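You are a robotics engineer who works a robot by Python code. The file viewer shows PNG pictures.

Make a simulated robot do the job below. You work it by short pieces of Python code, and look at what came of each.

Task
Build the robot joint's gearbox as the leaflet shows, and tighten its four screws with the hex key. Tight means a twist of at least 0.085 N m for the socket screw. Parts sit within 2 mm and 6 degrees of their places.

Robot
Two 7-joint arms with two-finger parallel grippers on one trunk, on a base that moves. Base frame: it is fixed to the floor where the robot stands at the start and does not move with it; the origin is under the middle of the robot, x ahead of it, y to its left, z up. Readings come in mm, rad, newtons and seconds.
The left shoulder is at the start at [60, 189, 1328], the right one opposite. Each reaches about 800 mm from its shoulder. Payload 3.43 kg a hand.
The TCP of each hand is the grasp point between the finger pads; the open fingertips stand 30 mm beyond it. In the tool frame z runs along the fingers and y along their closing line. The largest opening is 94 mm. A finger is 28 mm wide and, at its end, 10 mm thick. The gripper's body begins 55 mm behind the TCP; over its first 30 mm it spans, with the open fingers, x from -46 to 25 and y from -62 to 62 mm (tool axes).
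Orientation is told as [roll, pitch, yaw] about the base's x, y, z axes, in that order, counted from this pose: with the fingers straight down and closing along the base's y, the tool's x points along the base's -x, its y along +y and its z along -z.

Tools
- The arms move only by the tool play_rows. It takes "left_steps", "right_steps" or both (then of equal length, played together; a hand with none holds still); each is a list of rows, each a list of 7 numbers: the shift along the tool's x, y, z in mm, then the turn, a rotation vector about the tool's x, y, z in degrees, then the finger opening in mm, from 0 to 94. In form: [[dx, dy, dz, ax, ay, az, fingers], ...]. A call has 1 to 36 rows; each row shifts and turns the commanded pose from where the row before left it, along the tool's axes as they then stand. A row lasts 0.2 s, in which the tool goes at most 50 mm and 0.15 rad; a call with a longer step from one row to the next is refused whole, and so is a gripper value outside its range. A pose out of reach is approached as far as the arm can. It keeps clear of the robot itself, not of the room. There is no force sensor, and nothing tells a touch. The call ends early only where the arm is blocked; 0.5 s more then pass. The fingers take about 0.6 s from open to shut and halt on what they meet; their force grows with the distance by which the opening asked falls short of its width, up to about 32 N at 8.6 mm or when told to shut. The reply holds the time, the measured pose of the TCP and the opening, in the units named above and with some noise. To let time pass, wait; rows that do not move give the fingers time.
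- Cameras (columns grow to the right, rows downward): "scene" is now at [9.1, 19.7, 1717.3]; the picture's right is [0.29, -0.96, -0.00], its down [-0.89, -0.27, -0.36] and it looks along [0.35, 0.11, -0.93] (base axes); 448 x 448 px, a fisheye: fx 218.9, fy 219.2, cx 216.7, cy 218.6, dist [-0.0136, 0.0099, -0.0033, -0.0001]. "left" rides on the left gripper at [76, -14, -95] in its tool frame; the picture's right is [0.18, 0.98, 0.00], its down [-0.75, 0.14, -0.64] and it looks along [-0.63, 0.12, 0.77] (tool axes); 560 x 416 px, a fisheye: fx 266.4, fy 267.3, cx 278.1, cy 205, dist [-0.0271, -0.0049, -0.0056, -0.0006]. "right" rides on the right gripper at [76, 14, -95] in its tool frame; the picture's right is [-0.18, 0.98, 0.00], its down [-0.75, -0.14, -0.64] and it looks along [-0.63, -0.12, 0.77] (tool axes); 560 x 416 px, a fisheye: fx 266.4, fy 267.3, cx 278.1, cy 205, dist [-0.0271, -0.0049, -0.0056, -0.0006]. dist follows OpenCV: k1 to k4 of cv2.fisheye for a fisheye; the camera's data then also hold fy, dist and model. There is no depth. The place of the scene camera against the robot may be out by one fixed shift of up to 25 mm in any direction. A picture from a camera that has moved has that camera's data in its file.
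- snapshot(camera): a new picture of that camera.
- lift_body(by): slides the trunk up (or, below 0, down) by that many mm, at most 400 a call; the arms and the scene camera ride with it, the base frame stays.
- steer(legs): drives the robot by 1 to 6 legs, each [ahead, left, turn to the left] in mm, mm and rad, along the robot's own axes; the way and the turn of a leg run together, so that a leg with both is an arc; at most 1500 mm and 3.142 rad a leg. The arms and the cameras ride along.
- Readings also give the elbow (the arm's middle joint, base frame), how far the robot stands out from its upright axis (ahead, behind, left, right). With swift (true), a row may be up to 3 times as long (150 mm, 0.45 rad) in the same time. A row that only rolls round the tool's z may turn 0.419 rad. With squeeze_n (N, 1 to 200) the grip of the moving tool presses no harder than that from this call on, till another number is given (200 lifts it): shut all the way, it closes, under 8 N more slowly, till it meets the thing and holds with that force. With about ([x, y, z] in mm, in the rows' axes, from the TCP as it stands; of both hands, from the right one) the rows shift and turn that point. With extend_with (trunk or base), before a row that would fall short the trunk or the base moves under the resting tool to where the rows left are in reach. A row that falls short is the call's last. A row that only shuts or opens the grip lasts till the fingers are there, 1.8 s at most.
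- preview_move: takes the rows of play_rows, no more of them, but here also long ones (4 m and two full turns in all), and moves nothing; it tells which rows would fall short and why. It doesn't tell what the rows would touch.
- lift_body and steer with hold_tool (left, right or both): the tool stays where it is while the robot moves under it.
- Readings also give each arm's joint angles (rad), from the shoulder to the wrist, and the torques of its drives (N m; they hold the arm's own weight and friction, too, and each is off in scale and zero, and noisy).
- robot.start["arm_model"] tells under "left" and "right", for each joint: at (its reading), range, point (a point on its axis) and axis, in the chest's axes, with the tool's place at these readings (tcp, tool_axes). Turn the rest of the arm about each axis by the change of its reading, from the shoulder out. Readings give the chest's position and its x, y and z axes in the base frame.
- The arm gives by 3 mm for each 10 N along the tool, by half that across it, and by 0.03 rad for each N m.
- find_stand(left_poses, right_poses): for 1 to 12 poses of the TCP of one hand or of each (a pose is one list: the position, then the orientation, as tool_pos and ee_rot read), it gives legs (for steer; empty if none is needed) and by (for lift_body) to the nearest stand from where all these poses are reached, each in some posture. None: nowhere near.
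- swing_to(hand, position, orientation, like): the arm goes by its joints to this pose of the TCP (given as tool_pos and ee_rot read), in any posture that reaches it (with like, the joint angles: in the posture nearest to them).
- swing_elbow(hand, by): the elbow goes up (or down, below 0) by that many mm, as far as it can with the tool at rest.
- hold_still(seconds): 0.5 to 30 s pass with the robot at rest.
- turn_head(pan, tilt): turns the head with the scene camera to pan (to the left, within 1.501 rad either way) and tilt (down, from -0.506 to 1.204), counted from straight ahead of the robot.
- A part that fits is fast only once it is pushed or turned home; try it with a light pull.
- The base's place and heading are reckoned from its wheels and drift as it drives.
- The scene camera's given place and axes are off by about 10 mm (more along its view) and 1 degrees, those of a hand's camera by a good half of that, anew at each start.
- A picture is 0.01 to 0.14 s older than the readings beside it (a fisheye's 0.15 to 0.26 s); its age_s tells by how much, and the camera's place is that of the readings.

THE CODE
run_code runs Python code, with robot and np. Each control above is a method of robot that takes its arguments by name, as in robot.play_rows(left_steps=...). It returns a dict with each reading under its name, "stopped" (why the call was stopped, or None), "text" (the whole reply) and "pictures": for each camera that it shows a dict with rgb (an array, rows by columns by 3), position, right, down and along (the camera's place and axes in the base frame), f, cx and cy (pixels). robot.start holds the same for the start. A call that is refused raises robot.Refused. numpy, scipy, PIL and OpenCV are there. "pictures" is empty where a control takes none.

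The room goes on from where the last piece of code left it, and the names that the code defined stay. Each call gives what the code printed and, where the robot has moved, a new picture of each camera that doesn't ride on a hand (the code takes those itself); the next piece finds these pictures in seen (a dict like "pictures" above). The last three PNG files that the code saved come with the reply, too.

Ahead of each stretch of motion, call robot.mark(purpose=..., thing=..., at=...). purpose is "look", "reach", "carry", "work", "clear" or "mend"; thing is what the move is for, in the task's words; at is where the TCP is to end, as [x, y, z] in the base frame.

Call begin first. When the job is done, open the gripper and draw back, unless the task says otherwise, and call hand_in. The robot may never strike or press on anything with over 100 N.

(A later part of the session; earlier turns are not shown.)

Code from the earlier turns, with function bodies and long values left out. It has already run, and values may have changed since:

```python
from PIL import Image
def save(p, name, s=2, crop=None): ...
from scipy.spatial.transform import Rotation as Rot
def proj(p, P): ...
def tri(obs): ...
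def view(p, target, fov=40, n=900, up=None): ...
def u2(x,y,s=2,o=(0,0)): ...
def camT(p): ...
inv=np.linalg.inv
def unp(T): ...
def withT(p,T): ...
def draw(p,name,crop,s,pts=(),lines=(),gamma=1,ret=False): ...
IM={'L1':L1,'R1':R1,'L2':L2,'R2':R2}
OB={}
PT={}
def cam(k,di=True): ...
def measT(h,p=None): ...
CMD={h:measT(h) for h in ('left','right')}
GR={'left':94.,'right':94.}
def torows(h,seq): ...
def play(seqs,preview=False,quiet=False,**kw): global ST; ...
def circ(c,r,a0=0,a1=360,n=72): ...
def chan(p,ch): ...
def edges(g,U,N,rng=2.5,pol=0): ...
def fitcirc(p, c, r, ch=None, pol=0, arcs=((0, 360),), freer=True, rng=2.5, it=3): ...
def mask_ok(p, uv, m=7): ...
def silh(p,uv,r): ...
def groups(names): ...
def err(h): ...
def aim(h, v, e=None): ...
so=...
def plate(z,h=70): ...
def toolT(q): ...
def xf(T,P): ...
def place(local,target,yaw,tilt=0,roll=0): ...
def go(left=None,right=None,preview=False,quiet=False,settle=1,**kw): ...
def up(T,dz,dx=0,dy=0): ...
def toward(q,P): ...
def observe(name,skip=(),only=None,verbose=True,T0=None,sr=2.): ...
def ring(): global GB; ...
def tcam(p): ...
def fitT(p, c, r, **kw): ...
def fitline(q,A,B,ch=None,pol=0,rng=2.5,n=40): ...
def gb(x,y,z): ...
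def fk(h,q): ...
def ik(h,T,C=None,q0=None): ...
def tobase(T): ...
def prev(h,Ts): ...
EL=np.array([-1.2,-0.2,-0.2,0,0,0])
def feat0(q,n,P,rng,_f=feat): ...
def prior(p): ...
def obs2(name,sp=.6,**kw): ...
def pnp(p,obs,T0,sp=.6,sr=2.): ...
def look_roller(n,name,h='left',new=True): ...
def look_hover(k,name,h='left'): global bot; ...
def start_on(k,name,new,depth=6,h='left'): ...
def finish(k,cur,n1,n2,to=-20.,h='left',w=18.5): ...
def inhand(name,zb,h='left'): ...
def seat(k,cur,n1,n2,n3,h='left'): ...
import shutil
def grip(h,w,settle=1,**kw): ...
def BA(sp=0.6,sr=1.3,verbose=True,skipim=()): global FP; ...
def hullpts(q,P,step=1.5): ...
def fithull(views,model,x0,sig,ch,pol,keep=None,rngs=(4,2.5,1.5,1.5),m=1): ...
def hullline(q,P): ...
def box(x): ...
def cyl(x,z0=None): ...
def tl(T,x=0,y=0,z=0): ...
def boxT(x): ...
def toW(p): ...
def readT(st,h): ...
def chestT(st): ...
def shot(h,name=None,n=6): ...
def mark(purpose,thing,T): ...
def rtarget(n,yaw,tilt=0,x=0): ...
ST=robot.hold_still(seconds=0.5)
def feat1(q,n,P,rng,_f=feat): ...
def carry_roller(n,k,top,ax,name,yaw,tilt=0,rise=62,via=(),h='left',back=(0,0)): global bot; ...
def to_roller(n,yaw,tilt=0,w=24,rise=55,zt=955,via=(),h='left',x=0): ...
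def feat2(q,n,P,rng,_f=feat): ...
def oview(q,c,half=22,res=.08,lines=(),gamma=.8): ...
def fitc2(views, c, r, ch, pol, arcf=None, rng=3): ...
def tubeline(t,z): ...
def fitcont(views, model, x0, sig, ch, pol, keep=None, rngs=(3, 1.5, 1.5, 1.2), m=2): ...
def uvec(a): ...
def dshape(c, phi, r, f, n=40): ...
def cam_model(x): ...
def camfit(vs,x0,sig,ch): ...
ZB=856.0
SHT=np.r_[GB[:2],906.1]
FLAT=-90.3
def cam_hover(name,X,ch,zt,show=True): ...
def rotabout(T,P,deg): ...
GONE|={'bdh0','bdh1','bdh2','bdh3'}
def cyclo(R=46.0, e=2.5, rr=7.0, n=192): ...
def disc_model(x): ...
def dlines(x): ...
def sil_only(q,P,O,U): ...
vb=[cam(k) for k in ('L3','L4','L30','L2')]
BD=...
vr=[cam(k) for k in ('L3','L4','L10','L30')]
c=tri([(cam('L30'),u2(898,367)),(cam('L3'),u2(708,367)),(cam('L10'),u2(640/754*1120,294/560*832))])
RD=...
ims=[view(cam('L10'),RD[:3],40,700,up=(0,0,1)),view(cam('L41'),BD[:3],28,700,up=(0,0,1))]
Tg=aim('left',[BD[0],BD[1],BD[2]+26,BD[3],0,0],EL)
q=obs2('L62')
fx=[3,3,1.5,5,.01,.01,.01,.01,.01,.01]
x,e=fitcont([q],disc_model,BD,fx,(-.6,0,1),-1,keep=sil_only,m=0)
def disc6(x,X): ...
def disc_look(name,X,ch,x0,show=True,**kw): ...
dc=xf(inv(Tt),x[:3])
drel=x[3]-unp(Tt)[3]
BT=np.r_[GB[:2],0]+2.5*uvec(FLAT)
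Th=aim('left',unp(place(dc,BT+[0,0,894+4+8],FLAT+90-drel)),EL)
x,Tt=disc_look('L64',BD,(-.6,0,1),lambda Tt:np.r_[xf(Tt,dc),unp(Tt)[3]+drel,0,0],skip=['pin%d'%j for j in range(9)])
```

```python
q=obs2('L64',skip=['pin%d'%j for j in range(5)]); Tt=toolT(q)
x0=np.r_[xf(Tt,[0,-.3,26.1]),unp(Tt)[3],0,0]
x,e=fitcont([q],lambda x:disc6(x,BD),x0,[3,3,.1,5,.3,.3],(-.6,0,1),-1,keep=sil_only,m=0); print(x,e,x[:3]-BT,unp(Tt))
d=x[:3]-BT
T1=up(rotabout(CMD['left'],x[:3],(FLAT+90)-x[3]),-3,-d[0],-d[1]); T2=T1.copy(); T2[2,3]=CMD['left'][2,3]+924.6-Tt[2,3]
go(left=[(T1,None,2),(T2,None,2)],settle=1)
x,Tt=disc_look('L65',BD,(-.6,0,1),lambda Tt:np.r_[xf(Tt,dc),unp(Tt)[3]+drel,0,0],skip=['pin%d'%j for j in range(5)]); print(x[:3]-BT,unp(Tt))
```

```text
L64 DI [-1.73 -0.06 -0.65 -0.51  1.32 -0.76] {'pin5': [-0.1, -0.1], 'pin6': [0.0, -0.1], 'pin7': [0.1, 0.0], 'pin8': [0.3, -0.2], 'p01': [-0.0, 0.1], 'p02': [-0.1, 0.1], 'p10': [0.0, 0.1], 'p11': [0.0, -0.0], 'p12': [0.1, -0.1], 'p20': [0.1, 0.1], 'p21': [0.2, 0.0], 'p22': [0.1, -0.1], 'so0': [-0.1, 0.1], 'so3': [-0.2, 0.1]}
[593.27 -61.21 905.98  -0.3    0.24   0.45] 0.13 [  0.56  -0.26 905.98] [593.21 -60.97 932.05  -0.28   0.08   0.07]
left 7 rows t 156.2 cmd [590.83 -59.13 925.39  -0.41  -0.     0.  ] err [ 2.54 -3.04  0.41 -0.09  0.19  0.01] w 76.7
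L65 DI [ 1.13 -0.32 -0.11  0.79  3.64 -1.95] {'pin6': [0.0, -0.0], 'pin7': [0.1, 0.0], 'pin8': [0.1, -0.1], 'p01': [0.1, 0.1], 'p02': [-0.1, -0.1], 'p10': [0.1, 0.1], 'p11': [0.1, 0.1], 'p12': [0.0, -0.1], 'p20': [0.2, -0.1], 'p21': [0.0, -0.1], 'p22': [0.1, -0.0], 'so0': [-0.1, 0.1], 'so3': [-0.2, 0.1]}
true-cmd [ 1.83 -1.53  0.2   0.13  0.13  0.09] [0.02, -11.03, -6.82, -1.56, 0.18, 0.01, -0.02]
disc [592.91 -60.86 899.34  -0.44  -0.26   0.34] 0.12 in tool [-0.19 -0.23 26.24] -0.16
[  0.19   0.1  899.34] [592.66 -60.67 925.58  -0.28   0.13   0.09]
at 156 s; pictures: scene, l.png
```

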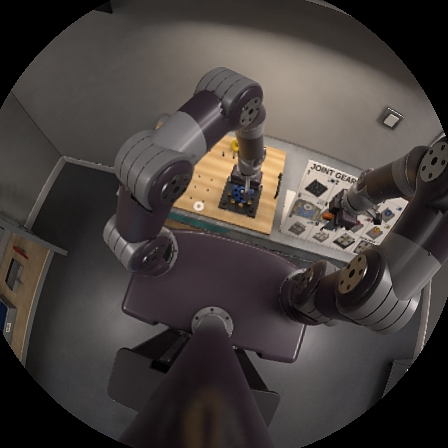

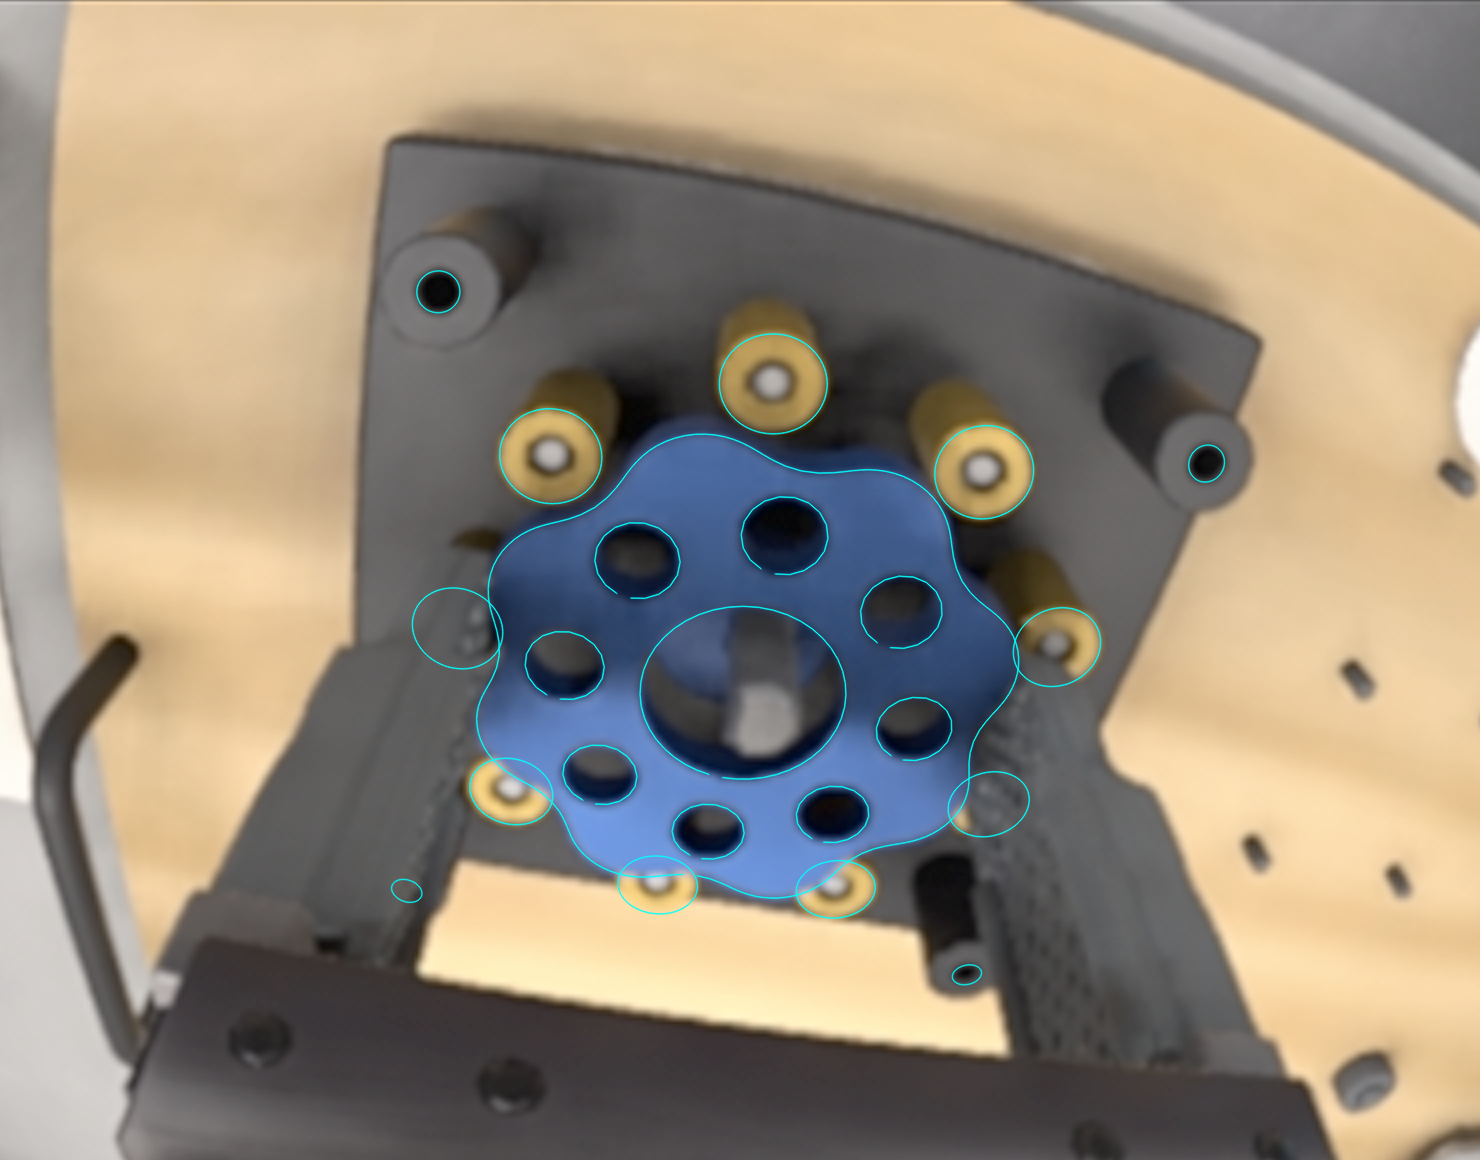

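```python
T=up(CMD['left'],-1.1)
mark('clear','blue disc in the ring',T)
play({'left':[(T,0),(T,0),(T,0),(T,85),(T,85),(T,85)]})
x,Tt=disc_look('L66',BD,(-.6,0,1),np.r_[BT+[0,0,880],FLAT+90,0,0],skip=['pin%d'%j for j in (0,4)]); print(x[:3]-BT)
```

```text
STOPPED stopped in row 5 (left hand): the arm was blocked; the commanded pose is now the measured one clock: 157.5
left_tool_pos: [542.8, -242.6, 924.8]
left_ee_rot: [0.0, 0.002, -0.322]
left_gripper_width: 87.9
left_joint angles: [-0.463, 0.609, 0.524, 1.702, 0.0, 0.307, 0.461]
left_joint torques: [0.21, -11.09, -7.63, -2.52, 0.11, -0.12, -0.03]
left_elbow: [461.2, -158.1, 1377.3]
right_tool_pos: [371.4, -483.4, 1060.1]
right_ee_rot: [0.003, 0.002, 1.251]
right_gripper_width: 21.3
right_joint angles: [0.276, -0.054, 0.552, 2.192, -0.007, 0.454, -1.84]
right_joint torques: [-0.09, -8.64, -9.01, -5.05, 0.08, 0.13, -0.05]
right_elbow: [247.5, -397.1, 1495.6]
left joints allow a turn about the tool's z of: [3.491, -2.443]
trunk travel left (down, up): [-785.0, 205.0]
robot x, y, heading: [166.2, -142.2, -0.314]
stands out: [439.0, 249.0, 276.0, 362.0]
chest position: [170.5, -146.7, 1212.7]
chest axes: [[0.9498, -0.3128, -0.0012], [0.3128, 0.9498, 0.0007], [0.001, -0.0011, 1.0]]
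head pan, tilt: [0.297, 1.201]
stopped in row 5 (left hand): the arm was blocked; the commanded pose is now the measured one
left 6 rows t 157.5 cmd [590.83 -59.13 924.29  -0.41  -0.     0.  ] err [ 1.48 -0.25  0.53 -0.06 -0.09  0.  ] w 87.9
L66 DI [-1.26  0.59 -0.85 -1.13  0.93 -0.77] {'pin6': [-0.0, -0.1], 'pin7': [0.1, -0.0], 'pin8': [0.1, -0.2], 'p01': [0.1, 0.1], 'p02': [-0.1, -0.1], 'p10': [0.1, 0.0], 'p11': [0.0, -0.0], 'p12': [0.0, -0.1], 'p21': [-0.0, -0.2], 'p22': [0.1, -0.0], 'so0': [-0.1, 0.0], 'so2': [0.1, 0.3], 'so3': [-0.2, 0.1]}
true-cmd [ 1.71 -1.34  1.68  0.01 -0.03  0.03] [0.21, -11.09, -7.63, -2.52, 0.11, -0.12, -0.03]
disc [592.58 -60.37 880.7    0.68  -0.14  -0.05] 0.09 in tool [-0.06  0.09 45.27] 1.08
[ -0.13   0.59 880.7 ]
at 157 s; pictures: scene, l.png
```

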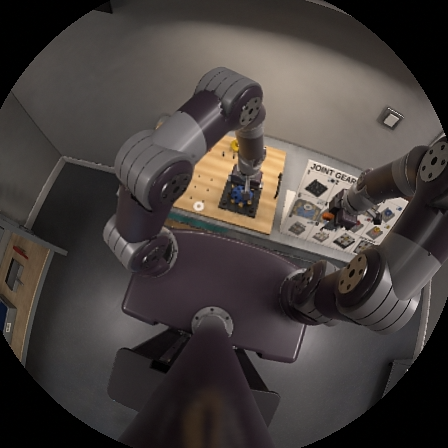

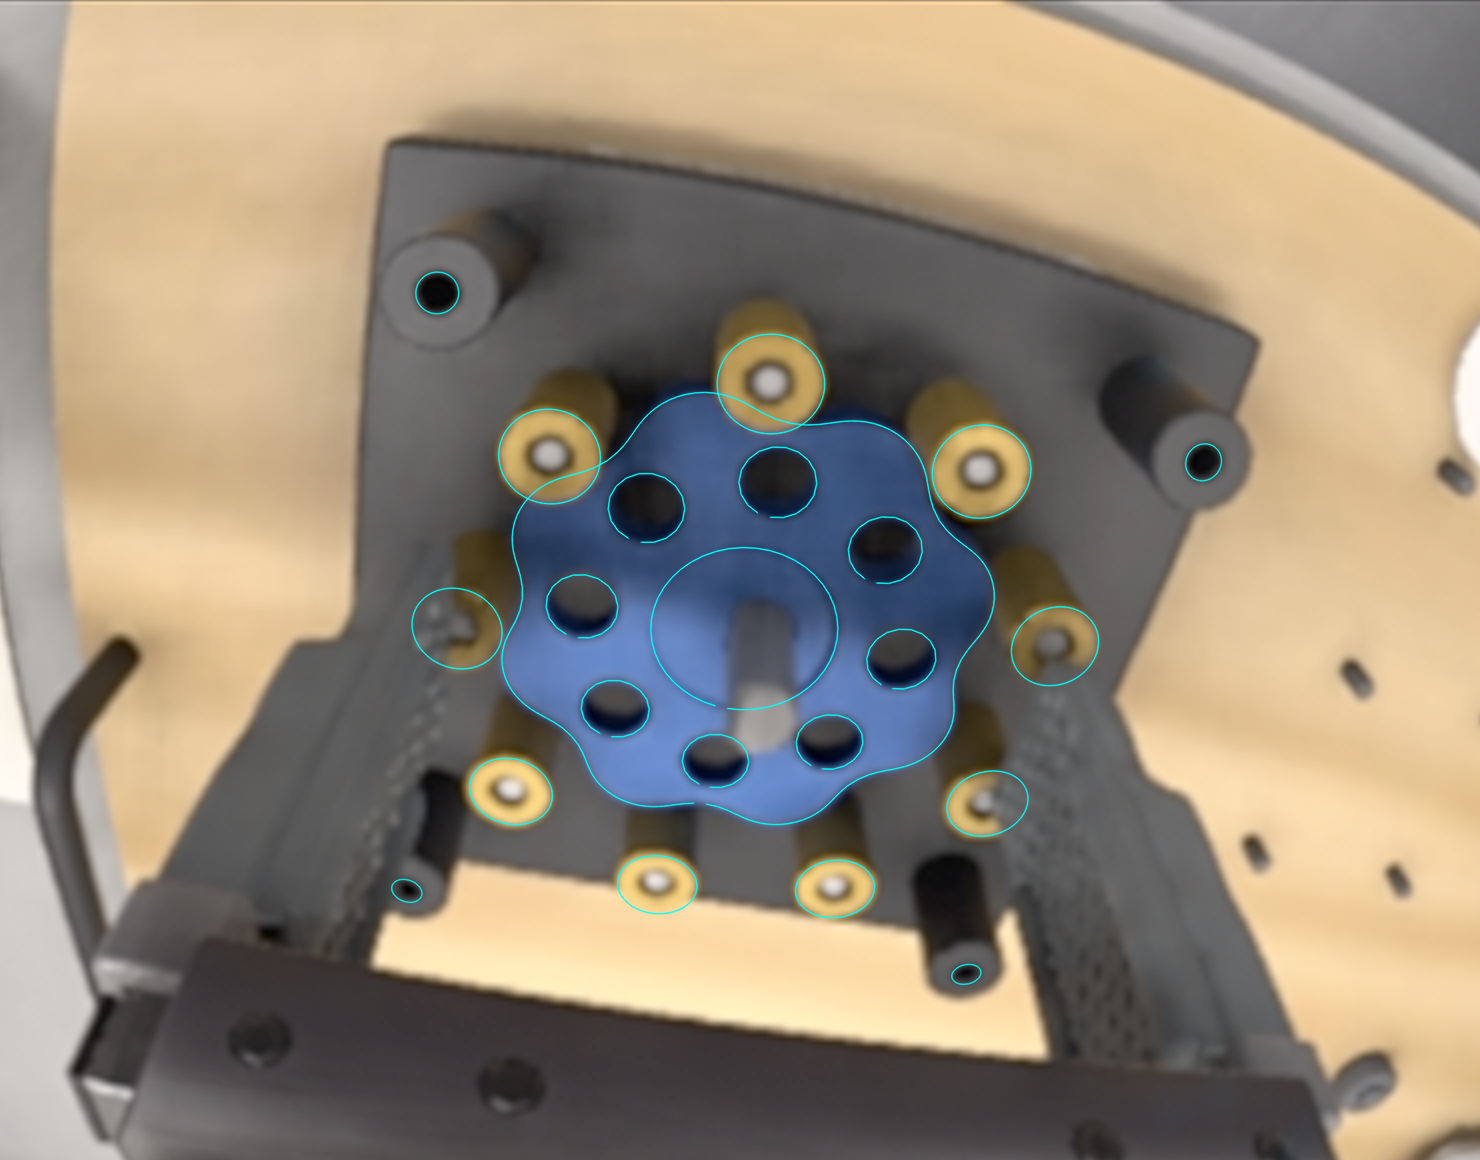

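```python
print(unp(Tt),unp(measT('left')),unp(readT(ST,'left')))
CMD['left']=Tt.copy(); GR['left']=87.9; EL[:]=0; EL[2]=-.3; TIP=31.7
BDP=x.copy()
def gray_sil(q,P,O,U): return ((P-q['position'])*O).sum(1)>0
def washer(x):
    a=np.arange(0,360,5.); b=np.arange(0,360,10.)
    return np.r_[x[:3]+x[3]*uvec(a),x[:3]+x[4]*uvec(b)],np.r_[uvec(a),-uvec(b)]
vs=[cam(k) for k in ('L30','L36','L41','L2','L51','R4','R7','L62')]
WX,e=fitcont(vs,washer,[509.9,82.3,858.5,20,6.3],[3,3,2,1,1],(-.6,0,1),-1,keep=gray_sil); print('top',WX,e)
WB,e=fitcont(vs,washer,WX-[0,0,2,0,0],[.05,.05,2,.05,.05],(-.6,0,1),-1,keep=lambda q,P,O,U:~gray_sil(q,P,O,U)); print('bottom',WB,e)
ims=[view(cam(k),WX[:3],f,550,up=(0,0,1)) for k,f in (('L41',22),('L51',15),('R7',9))]
Image.fromarray(np.hstack(ims)).save('v.png'); save(IM['L66'],'l.png')
```

```text
[592.54 -60.48 925.96  -0.4   -0.03   0.03] [592.32 -59.39 924.82  -0.47  -0.09   0.  ] [591.4  -61.69 924.8   -0.45  -0.11  -0.  ]
top [510.04  82.27 858.95  19.29   6.37] 0.1
bottom [510.03  82.23 858.42  19.34   6.34] 0.12
at 157 s; pictures: v.png, l.png
```

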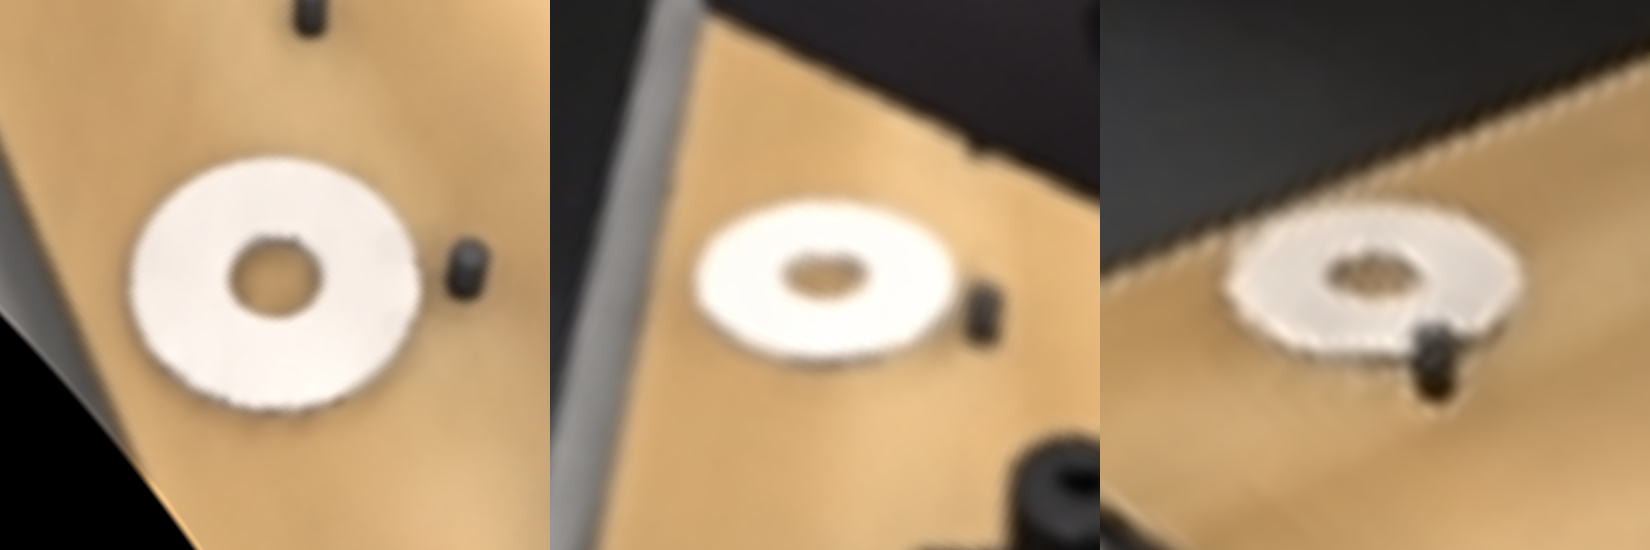

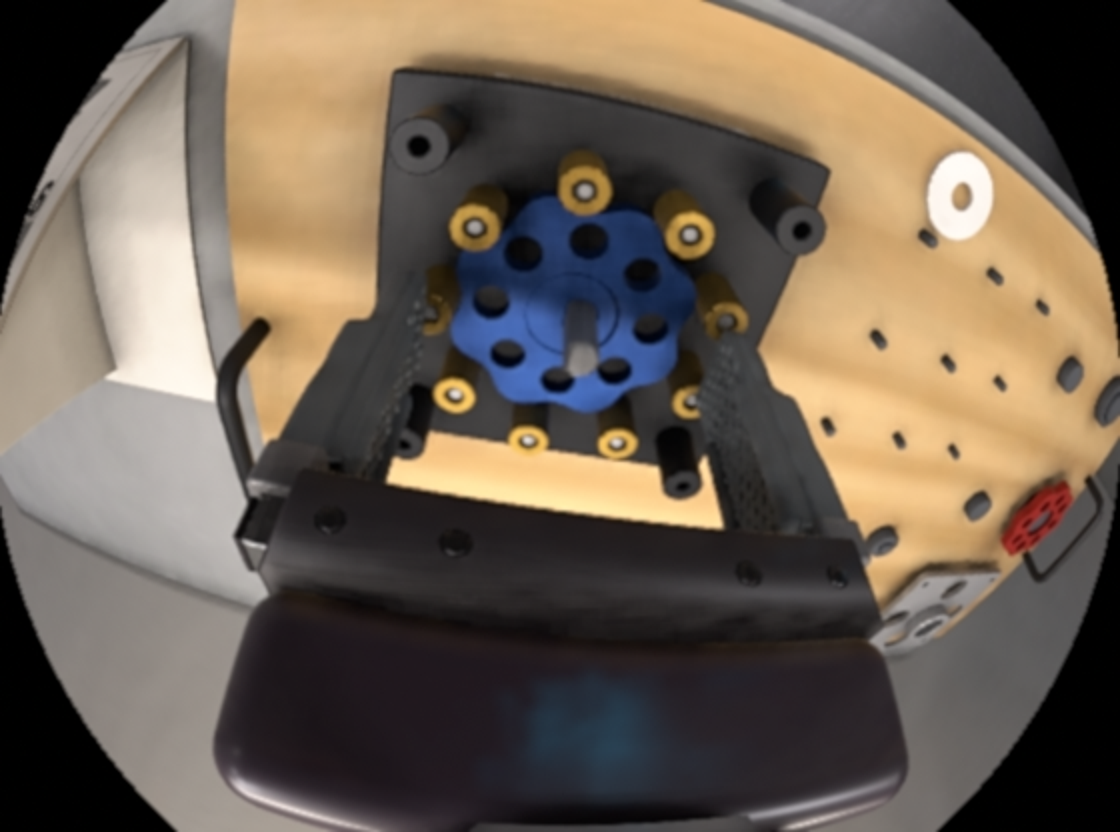

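```python
Tg=aim('left',[WX[0],WX[1],ZB+TIP+2,-24,0,0],EL)
mark('reach','white washer',Tg)
go(left=[(up(CMD['left'],28),80,20,12),(up(Tg,60),47,40,28),(Tg,47,14)],settle=2)
p=shot('left','L67',8); q=obs2('L67'); Tt=toolT(q); print(unp(Tt),unp(Tt)-unp(CMD['left']),ST['left_joint torques'])
x,e=fitcont([q],washer,WX,[3,3,.01,.5,.5],(-.6,0,1),-1,keep=gray_sil,m=0); print(x,e,xf(inv(Tt),x[:3]))
draw(q,'l.png',(100,0,470,290),4,lines=[washer(x)[0][:72],washer(x)[0][72:],circ([x[0],x[1],856],x[3])],gamma=1)
```

```text
left 13 rows t 160.1 cmd [510.04  82.27 890.   -24.    -0.     0.  ] err [ 1.26 -0.12 -1.24 -0.09 -0.05 -0.03] w 47.7
L67 DI [-0.5  -0.45 -1.06 -0.52  0.96 -0.92] {'p02': [-0.1, 0.1], 'p12': [0.1, -0.1]}
[510.27  82.01 889.34 -24.02  -0.02  -0.02] [ 0.23 -0.25 -0.66 -0.02 -0.02 -0.02] [0.18, -9.4, -5.71, 0.15, 0.1, -0.11, -0.03]
[509.54  82.63 858.95  19.46   6.25] 0.12 [ 0.91  0.28 30.39]
at 160 s; pictures: scene, l.png
```

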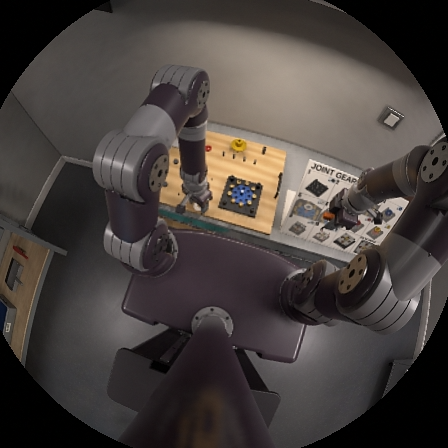

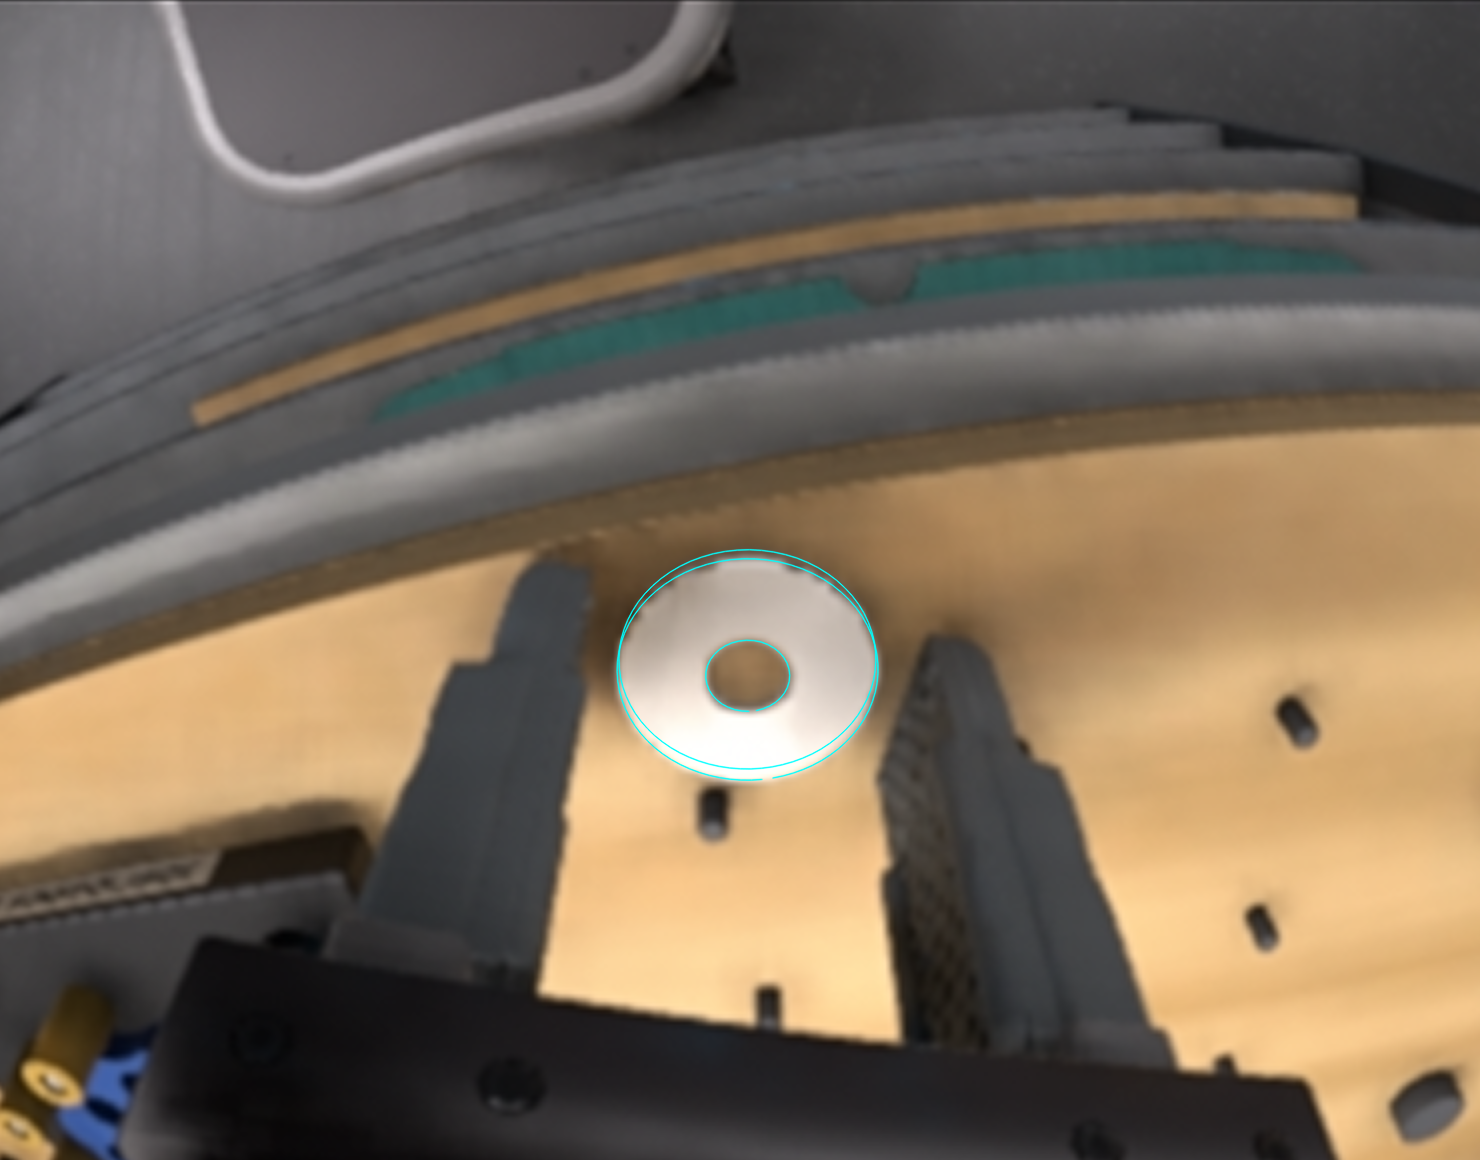

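```python
tq=np.array(ST['left_joint torques'])
T=tl(CMD['left'],0.9,0.2,2.3)
go(left=[(T,None,1.2)],settle=2)
p=shot('left','L68',8); q=obs2('L68'); Tt=toolT(q); print(unp(Tt),unp(readT(ST,'left')),np.array(ST['left_joint torques'])-tq)
x2,e=fitcont([withT(p,camT(cam('L67')))],washer,x,[3,3,.01,.5,.5],(-.6,0,1),-1,keep=gray_sil,m=0); print(x2,x)
for n in ('p02','p12'): print(OB[('L68',n)][0]-OB[('L67',n)][0] if ('L68',n) in OB else None, proj(withT(p,up(camT(cam('L67')),-2.3,-.74,.55)),PT[n])-proj(cam('L67'),PT[n]))
print(unp(chestT(ST)@fk('left',ST['left_joint angles']))-unp(chestT(IM['L67']['st'])@fk('left',IM['L67']['st']['left_joint angles'])))
draw(q,'l.png',(210,110,380,220),8,gamma=1)
```

```text
left 6 rows t 161.4 cmd [509.3   82.82 887.7  -24.    -0.     0.  ] err [ 0.55 -0.74 -0.11 -0.    0.19 -0.  ] w 47.7
L68 DI [ 0.39 -0.27 -0.23  1.15  0.46 -0.06] {'p02': [-0.1, 0.1], 'p12': [0.1, -0.1]}
[509.48  82.62 887.49 -23.98   0.12   0.  ] [508.57  82.89 887.3  -23.94   0.11   0.  ] [ 0.1   0.98  0.77  0.16  0.06  0.17 -0.04]
[511.48  81.9  858.95  19.65   6.29] [509.54  82.63 858.95  19.46   6.25]
[0.15 2.65] [0.51 3.01]
[-0.13  2.34] [0.19 2.85]
[-0.03  0.57 -1.65  0.12  0.06  0.01]
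at 161 s; pictures: scene, l.png
```

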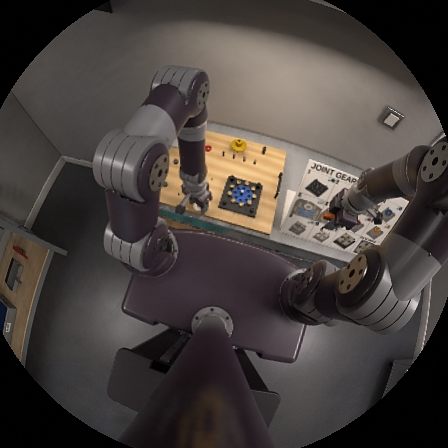

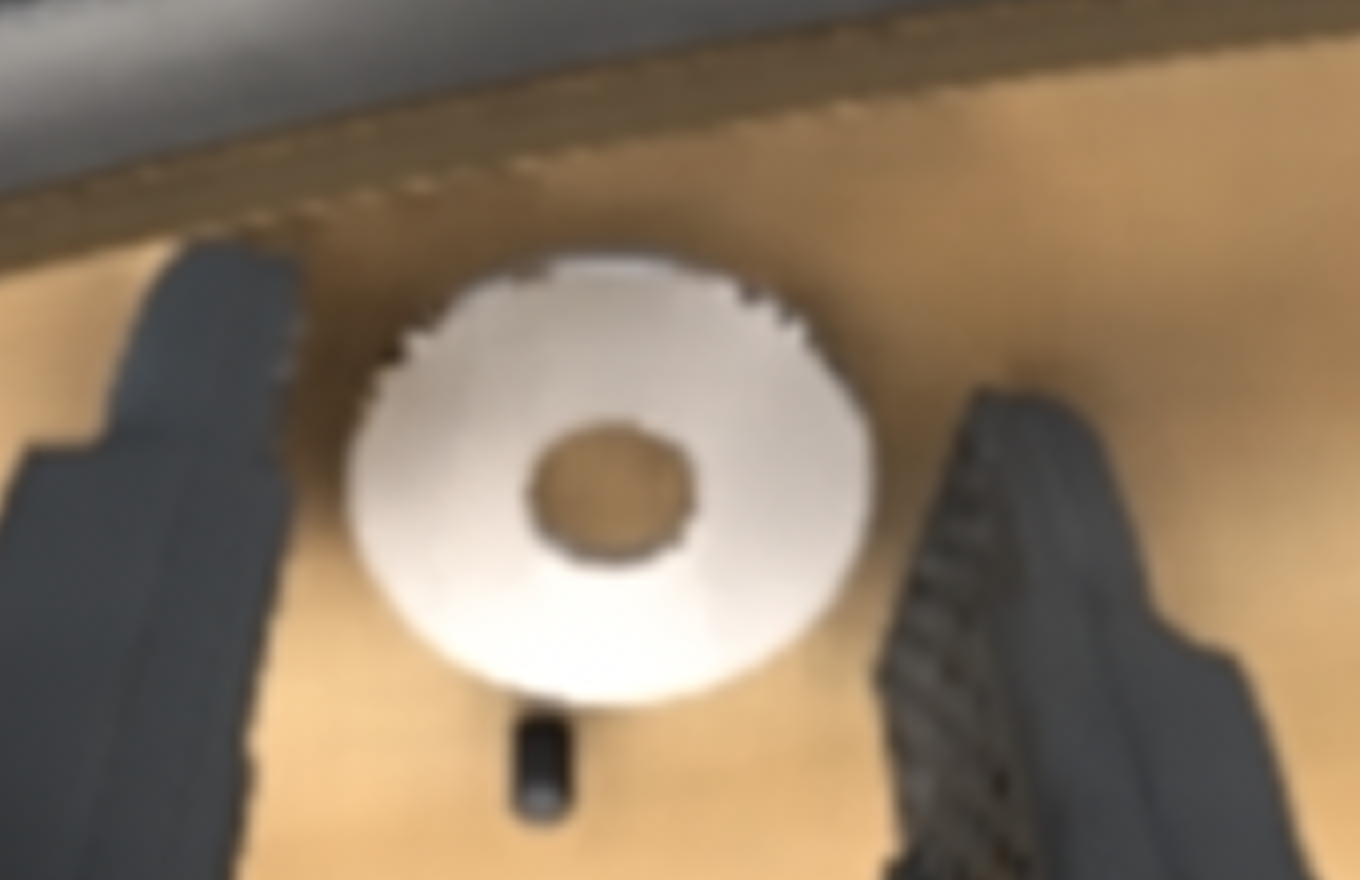

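```python
grip('left',0,squeeze_n=12)
p=shot('left','L69',8); q=obs2('L69'); Tt=toolT(q); print(unp(Tt),ST['left_joint torques'])
x,e=fitcont([q],washer,WX,[3,3,.01,.01,.01],(-.6,0,1),-1,keep=gray_sil,m=0); print(x,e,xf(inv(Tt),x[:3]))
draw(q,'l.png',(210,110,380,220),8,lines=[washer(x)[0][:72],washer(x)[0][72:]],gamma=1)
```

```text
left width 38.0 t 163.1
L69 DI [ 0.23 -0.17 -0.07  0.94  1.4  -1.35] {'p02': [-0.0, 0.1], 'p12': [-0.0, -0.0]}
[509.46  82.33 887.47 -23.88   0.08  -0.  ] [0.56, -8.0, -4.21, 0.45, 0.03, -0.08, -0.03]
[509.85  81.79 858.95  19.29   6.37] 0.09 [-0.54 -0.33 28.52]
at 163 s; pictures: scene, l.png
```

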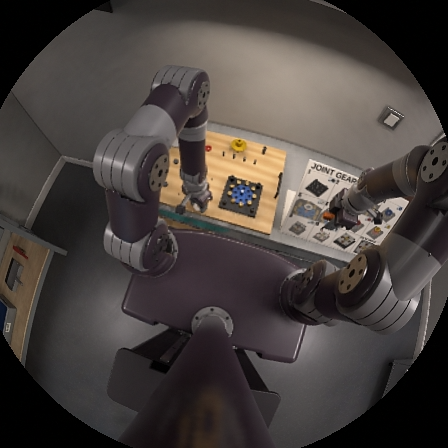

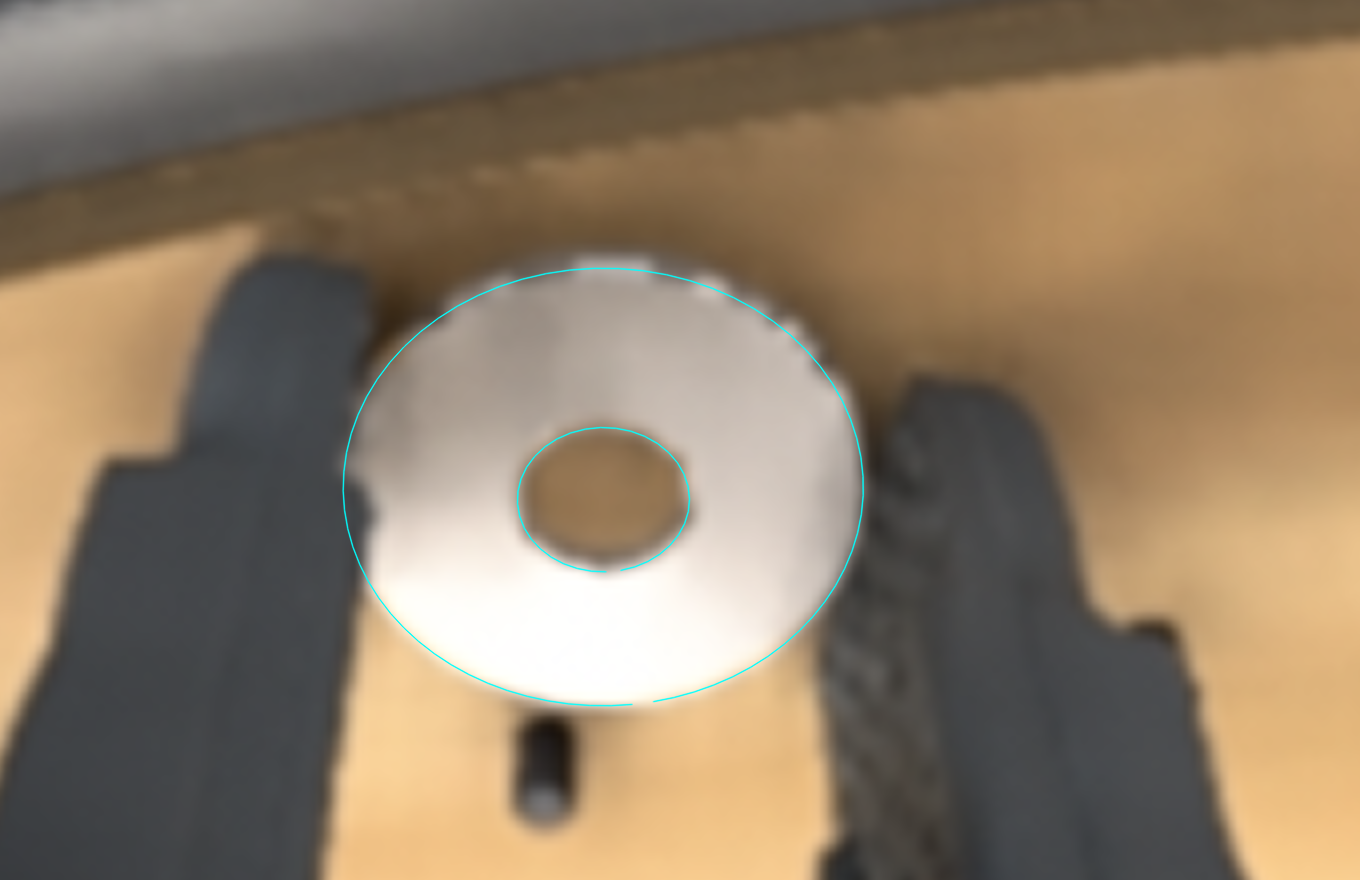

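```python
wl=np.array([-.85,-.25,29.1])
Th=aim('left',unp(place(wl+[0,0,2],SHT+[0,0,3.5],-24)),EL)
mark('carry','white washer onto the shaft',Th)
go(left=[(up(CMD['left'],64),None,20,22),(up(Th,12),None,35,10),(Th,None,8)],settle=2)
def wash_look(name):
    p=shot('left',name,8); q=obs2(name,verbose=False); Tt=toolT(q); print(sum(k[0]==name for k in OB),'true-cmd',unp(Tt)-unp(CMD['left']),ST['left_joint torques'],ST['left_gripper_width'])
    x0=np.r_[xf(Tt,wl),19.3,6.37]
    x,e=fitcont([q],washer,x0,[3,3,.01,.01,.01],None,-1,keep=lambda q,P,O,U:np.arange(len(P))<72,m=0); print('washer-shaft',x[:3]-SHT,e,'in hand',xf(inv(Tt),x[:3]))
    draw(q,'l.png',(190,80,390,230),7,lines=[washer(x)[0][:72],washer(x)[0][72:],dshape(SHT,FLAT,5,3.2)[0]],gamma=.8); return x
x=wash_look('L70')
```

```text
left 13 rows t 166.0 cmd [592.05 -57.88 941.   -24.    -0.     0.  ] err [ 0.14 -0.77 -0.39  0.08 -0.05 -0.2 ] w 37.6
14 true-cmd [ 0.19 -0.04  0.21  0.27 -0.08 -0.07] [0.41, -11.63, -7.89, -2.02, 0.03, -0.08, 0.04] 37.6
washer-shaft [ 0.41 -0.08  6.01] 0.12 in hand [-1.11 -0.16 29.1 ]
at 166 s; pictures: scene, l.png
```

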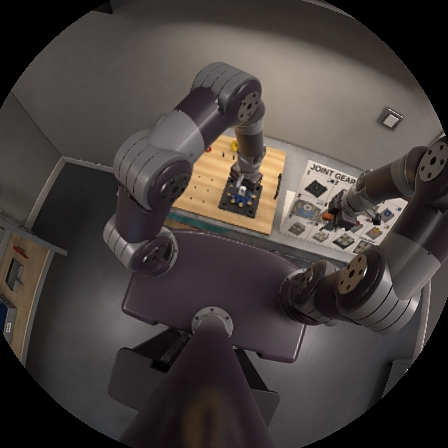

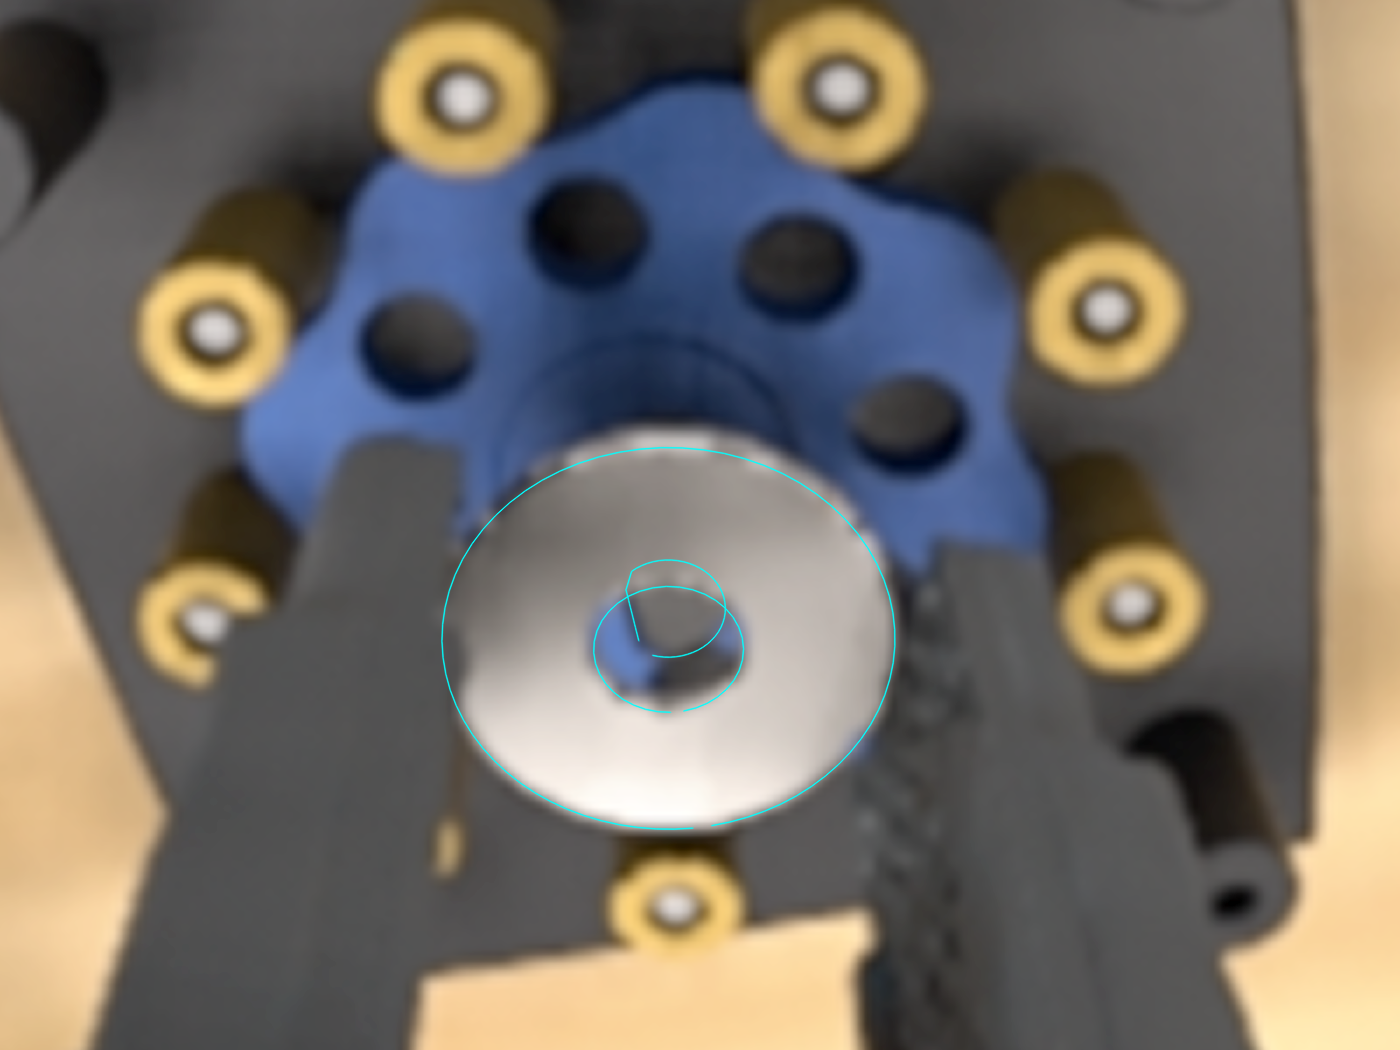

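```python
T1=up(CMD['left'],-2,-.4,0)
go(left=[(T1,None,2),(up(T1,-6),None,2.5)],settle=1)
x=wash_look('L71'); shutil.copy('l.png','l2.png')
Tt=toolT(cam('L71')); assert (unp(Tt)-unp(CMD['left']))[2]<1.2 and np.abs(xf(inv(Tt),x[:3])[:2]-[-1.1,-.16]).max()<.7
go(left=[(up(CMD['left'],913.2-Tt[2,3]),None,6)],settle=1)
x=wash_look('L72')
```

```text
left 6 rows t 167.3 cmd [591.65 -57.88 933.   -24.    -0.     0.  ] err [-0.73 -1.02 -0.08  0.09  0.27 -0.28] w 37.6
13 true-cmd [ 0.29 -0.58  0.67  0.29  0.16  0.2 ] [0.05, -11.94, -7.6, -1.9, 0.0, -0.15, 0.08] 37.6
washer-shaft [ 0.48 -0.33 -1.53] 0.13 in hand [-1.21  0.11 29.1 ]
left 6 rows t 168.7 cmd [591.65 -57.88 912.53 -24.    -0.     0.  ] err [-0.12 -1.01 -0.65  0.1   0.22 -0.15] w 37.9
12 true-cmd [ 0.24 -0.39  0.79  0.32  0.21 -0.1 ] [-0.43, -11.66, -7.32, -2.02, 0.12, -0.2, 0.04] 37.9
washer-shaft [ -0.58   0.14 -21.88] 0.35 in hand [-0.15  0.11 29.1 ]
at 169 s; pictures: scene, l2.png, l.png
```

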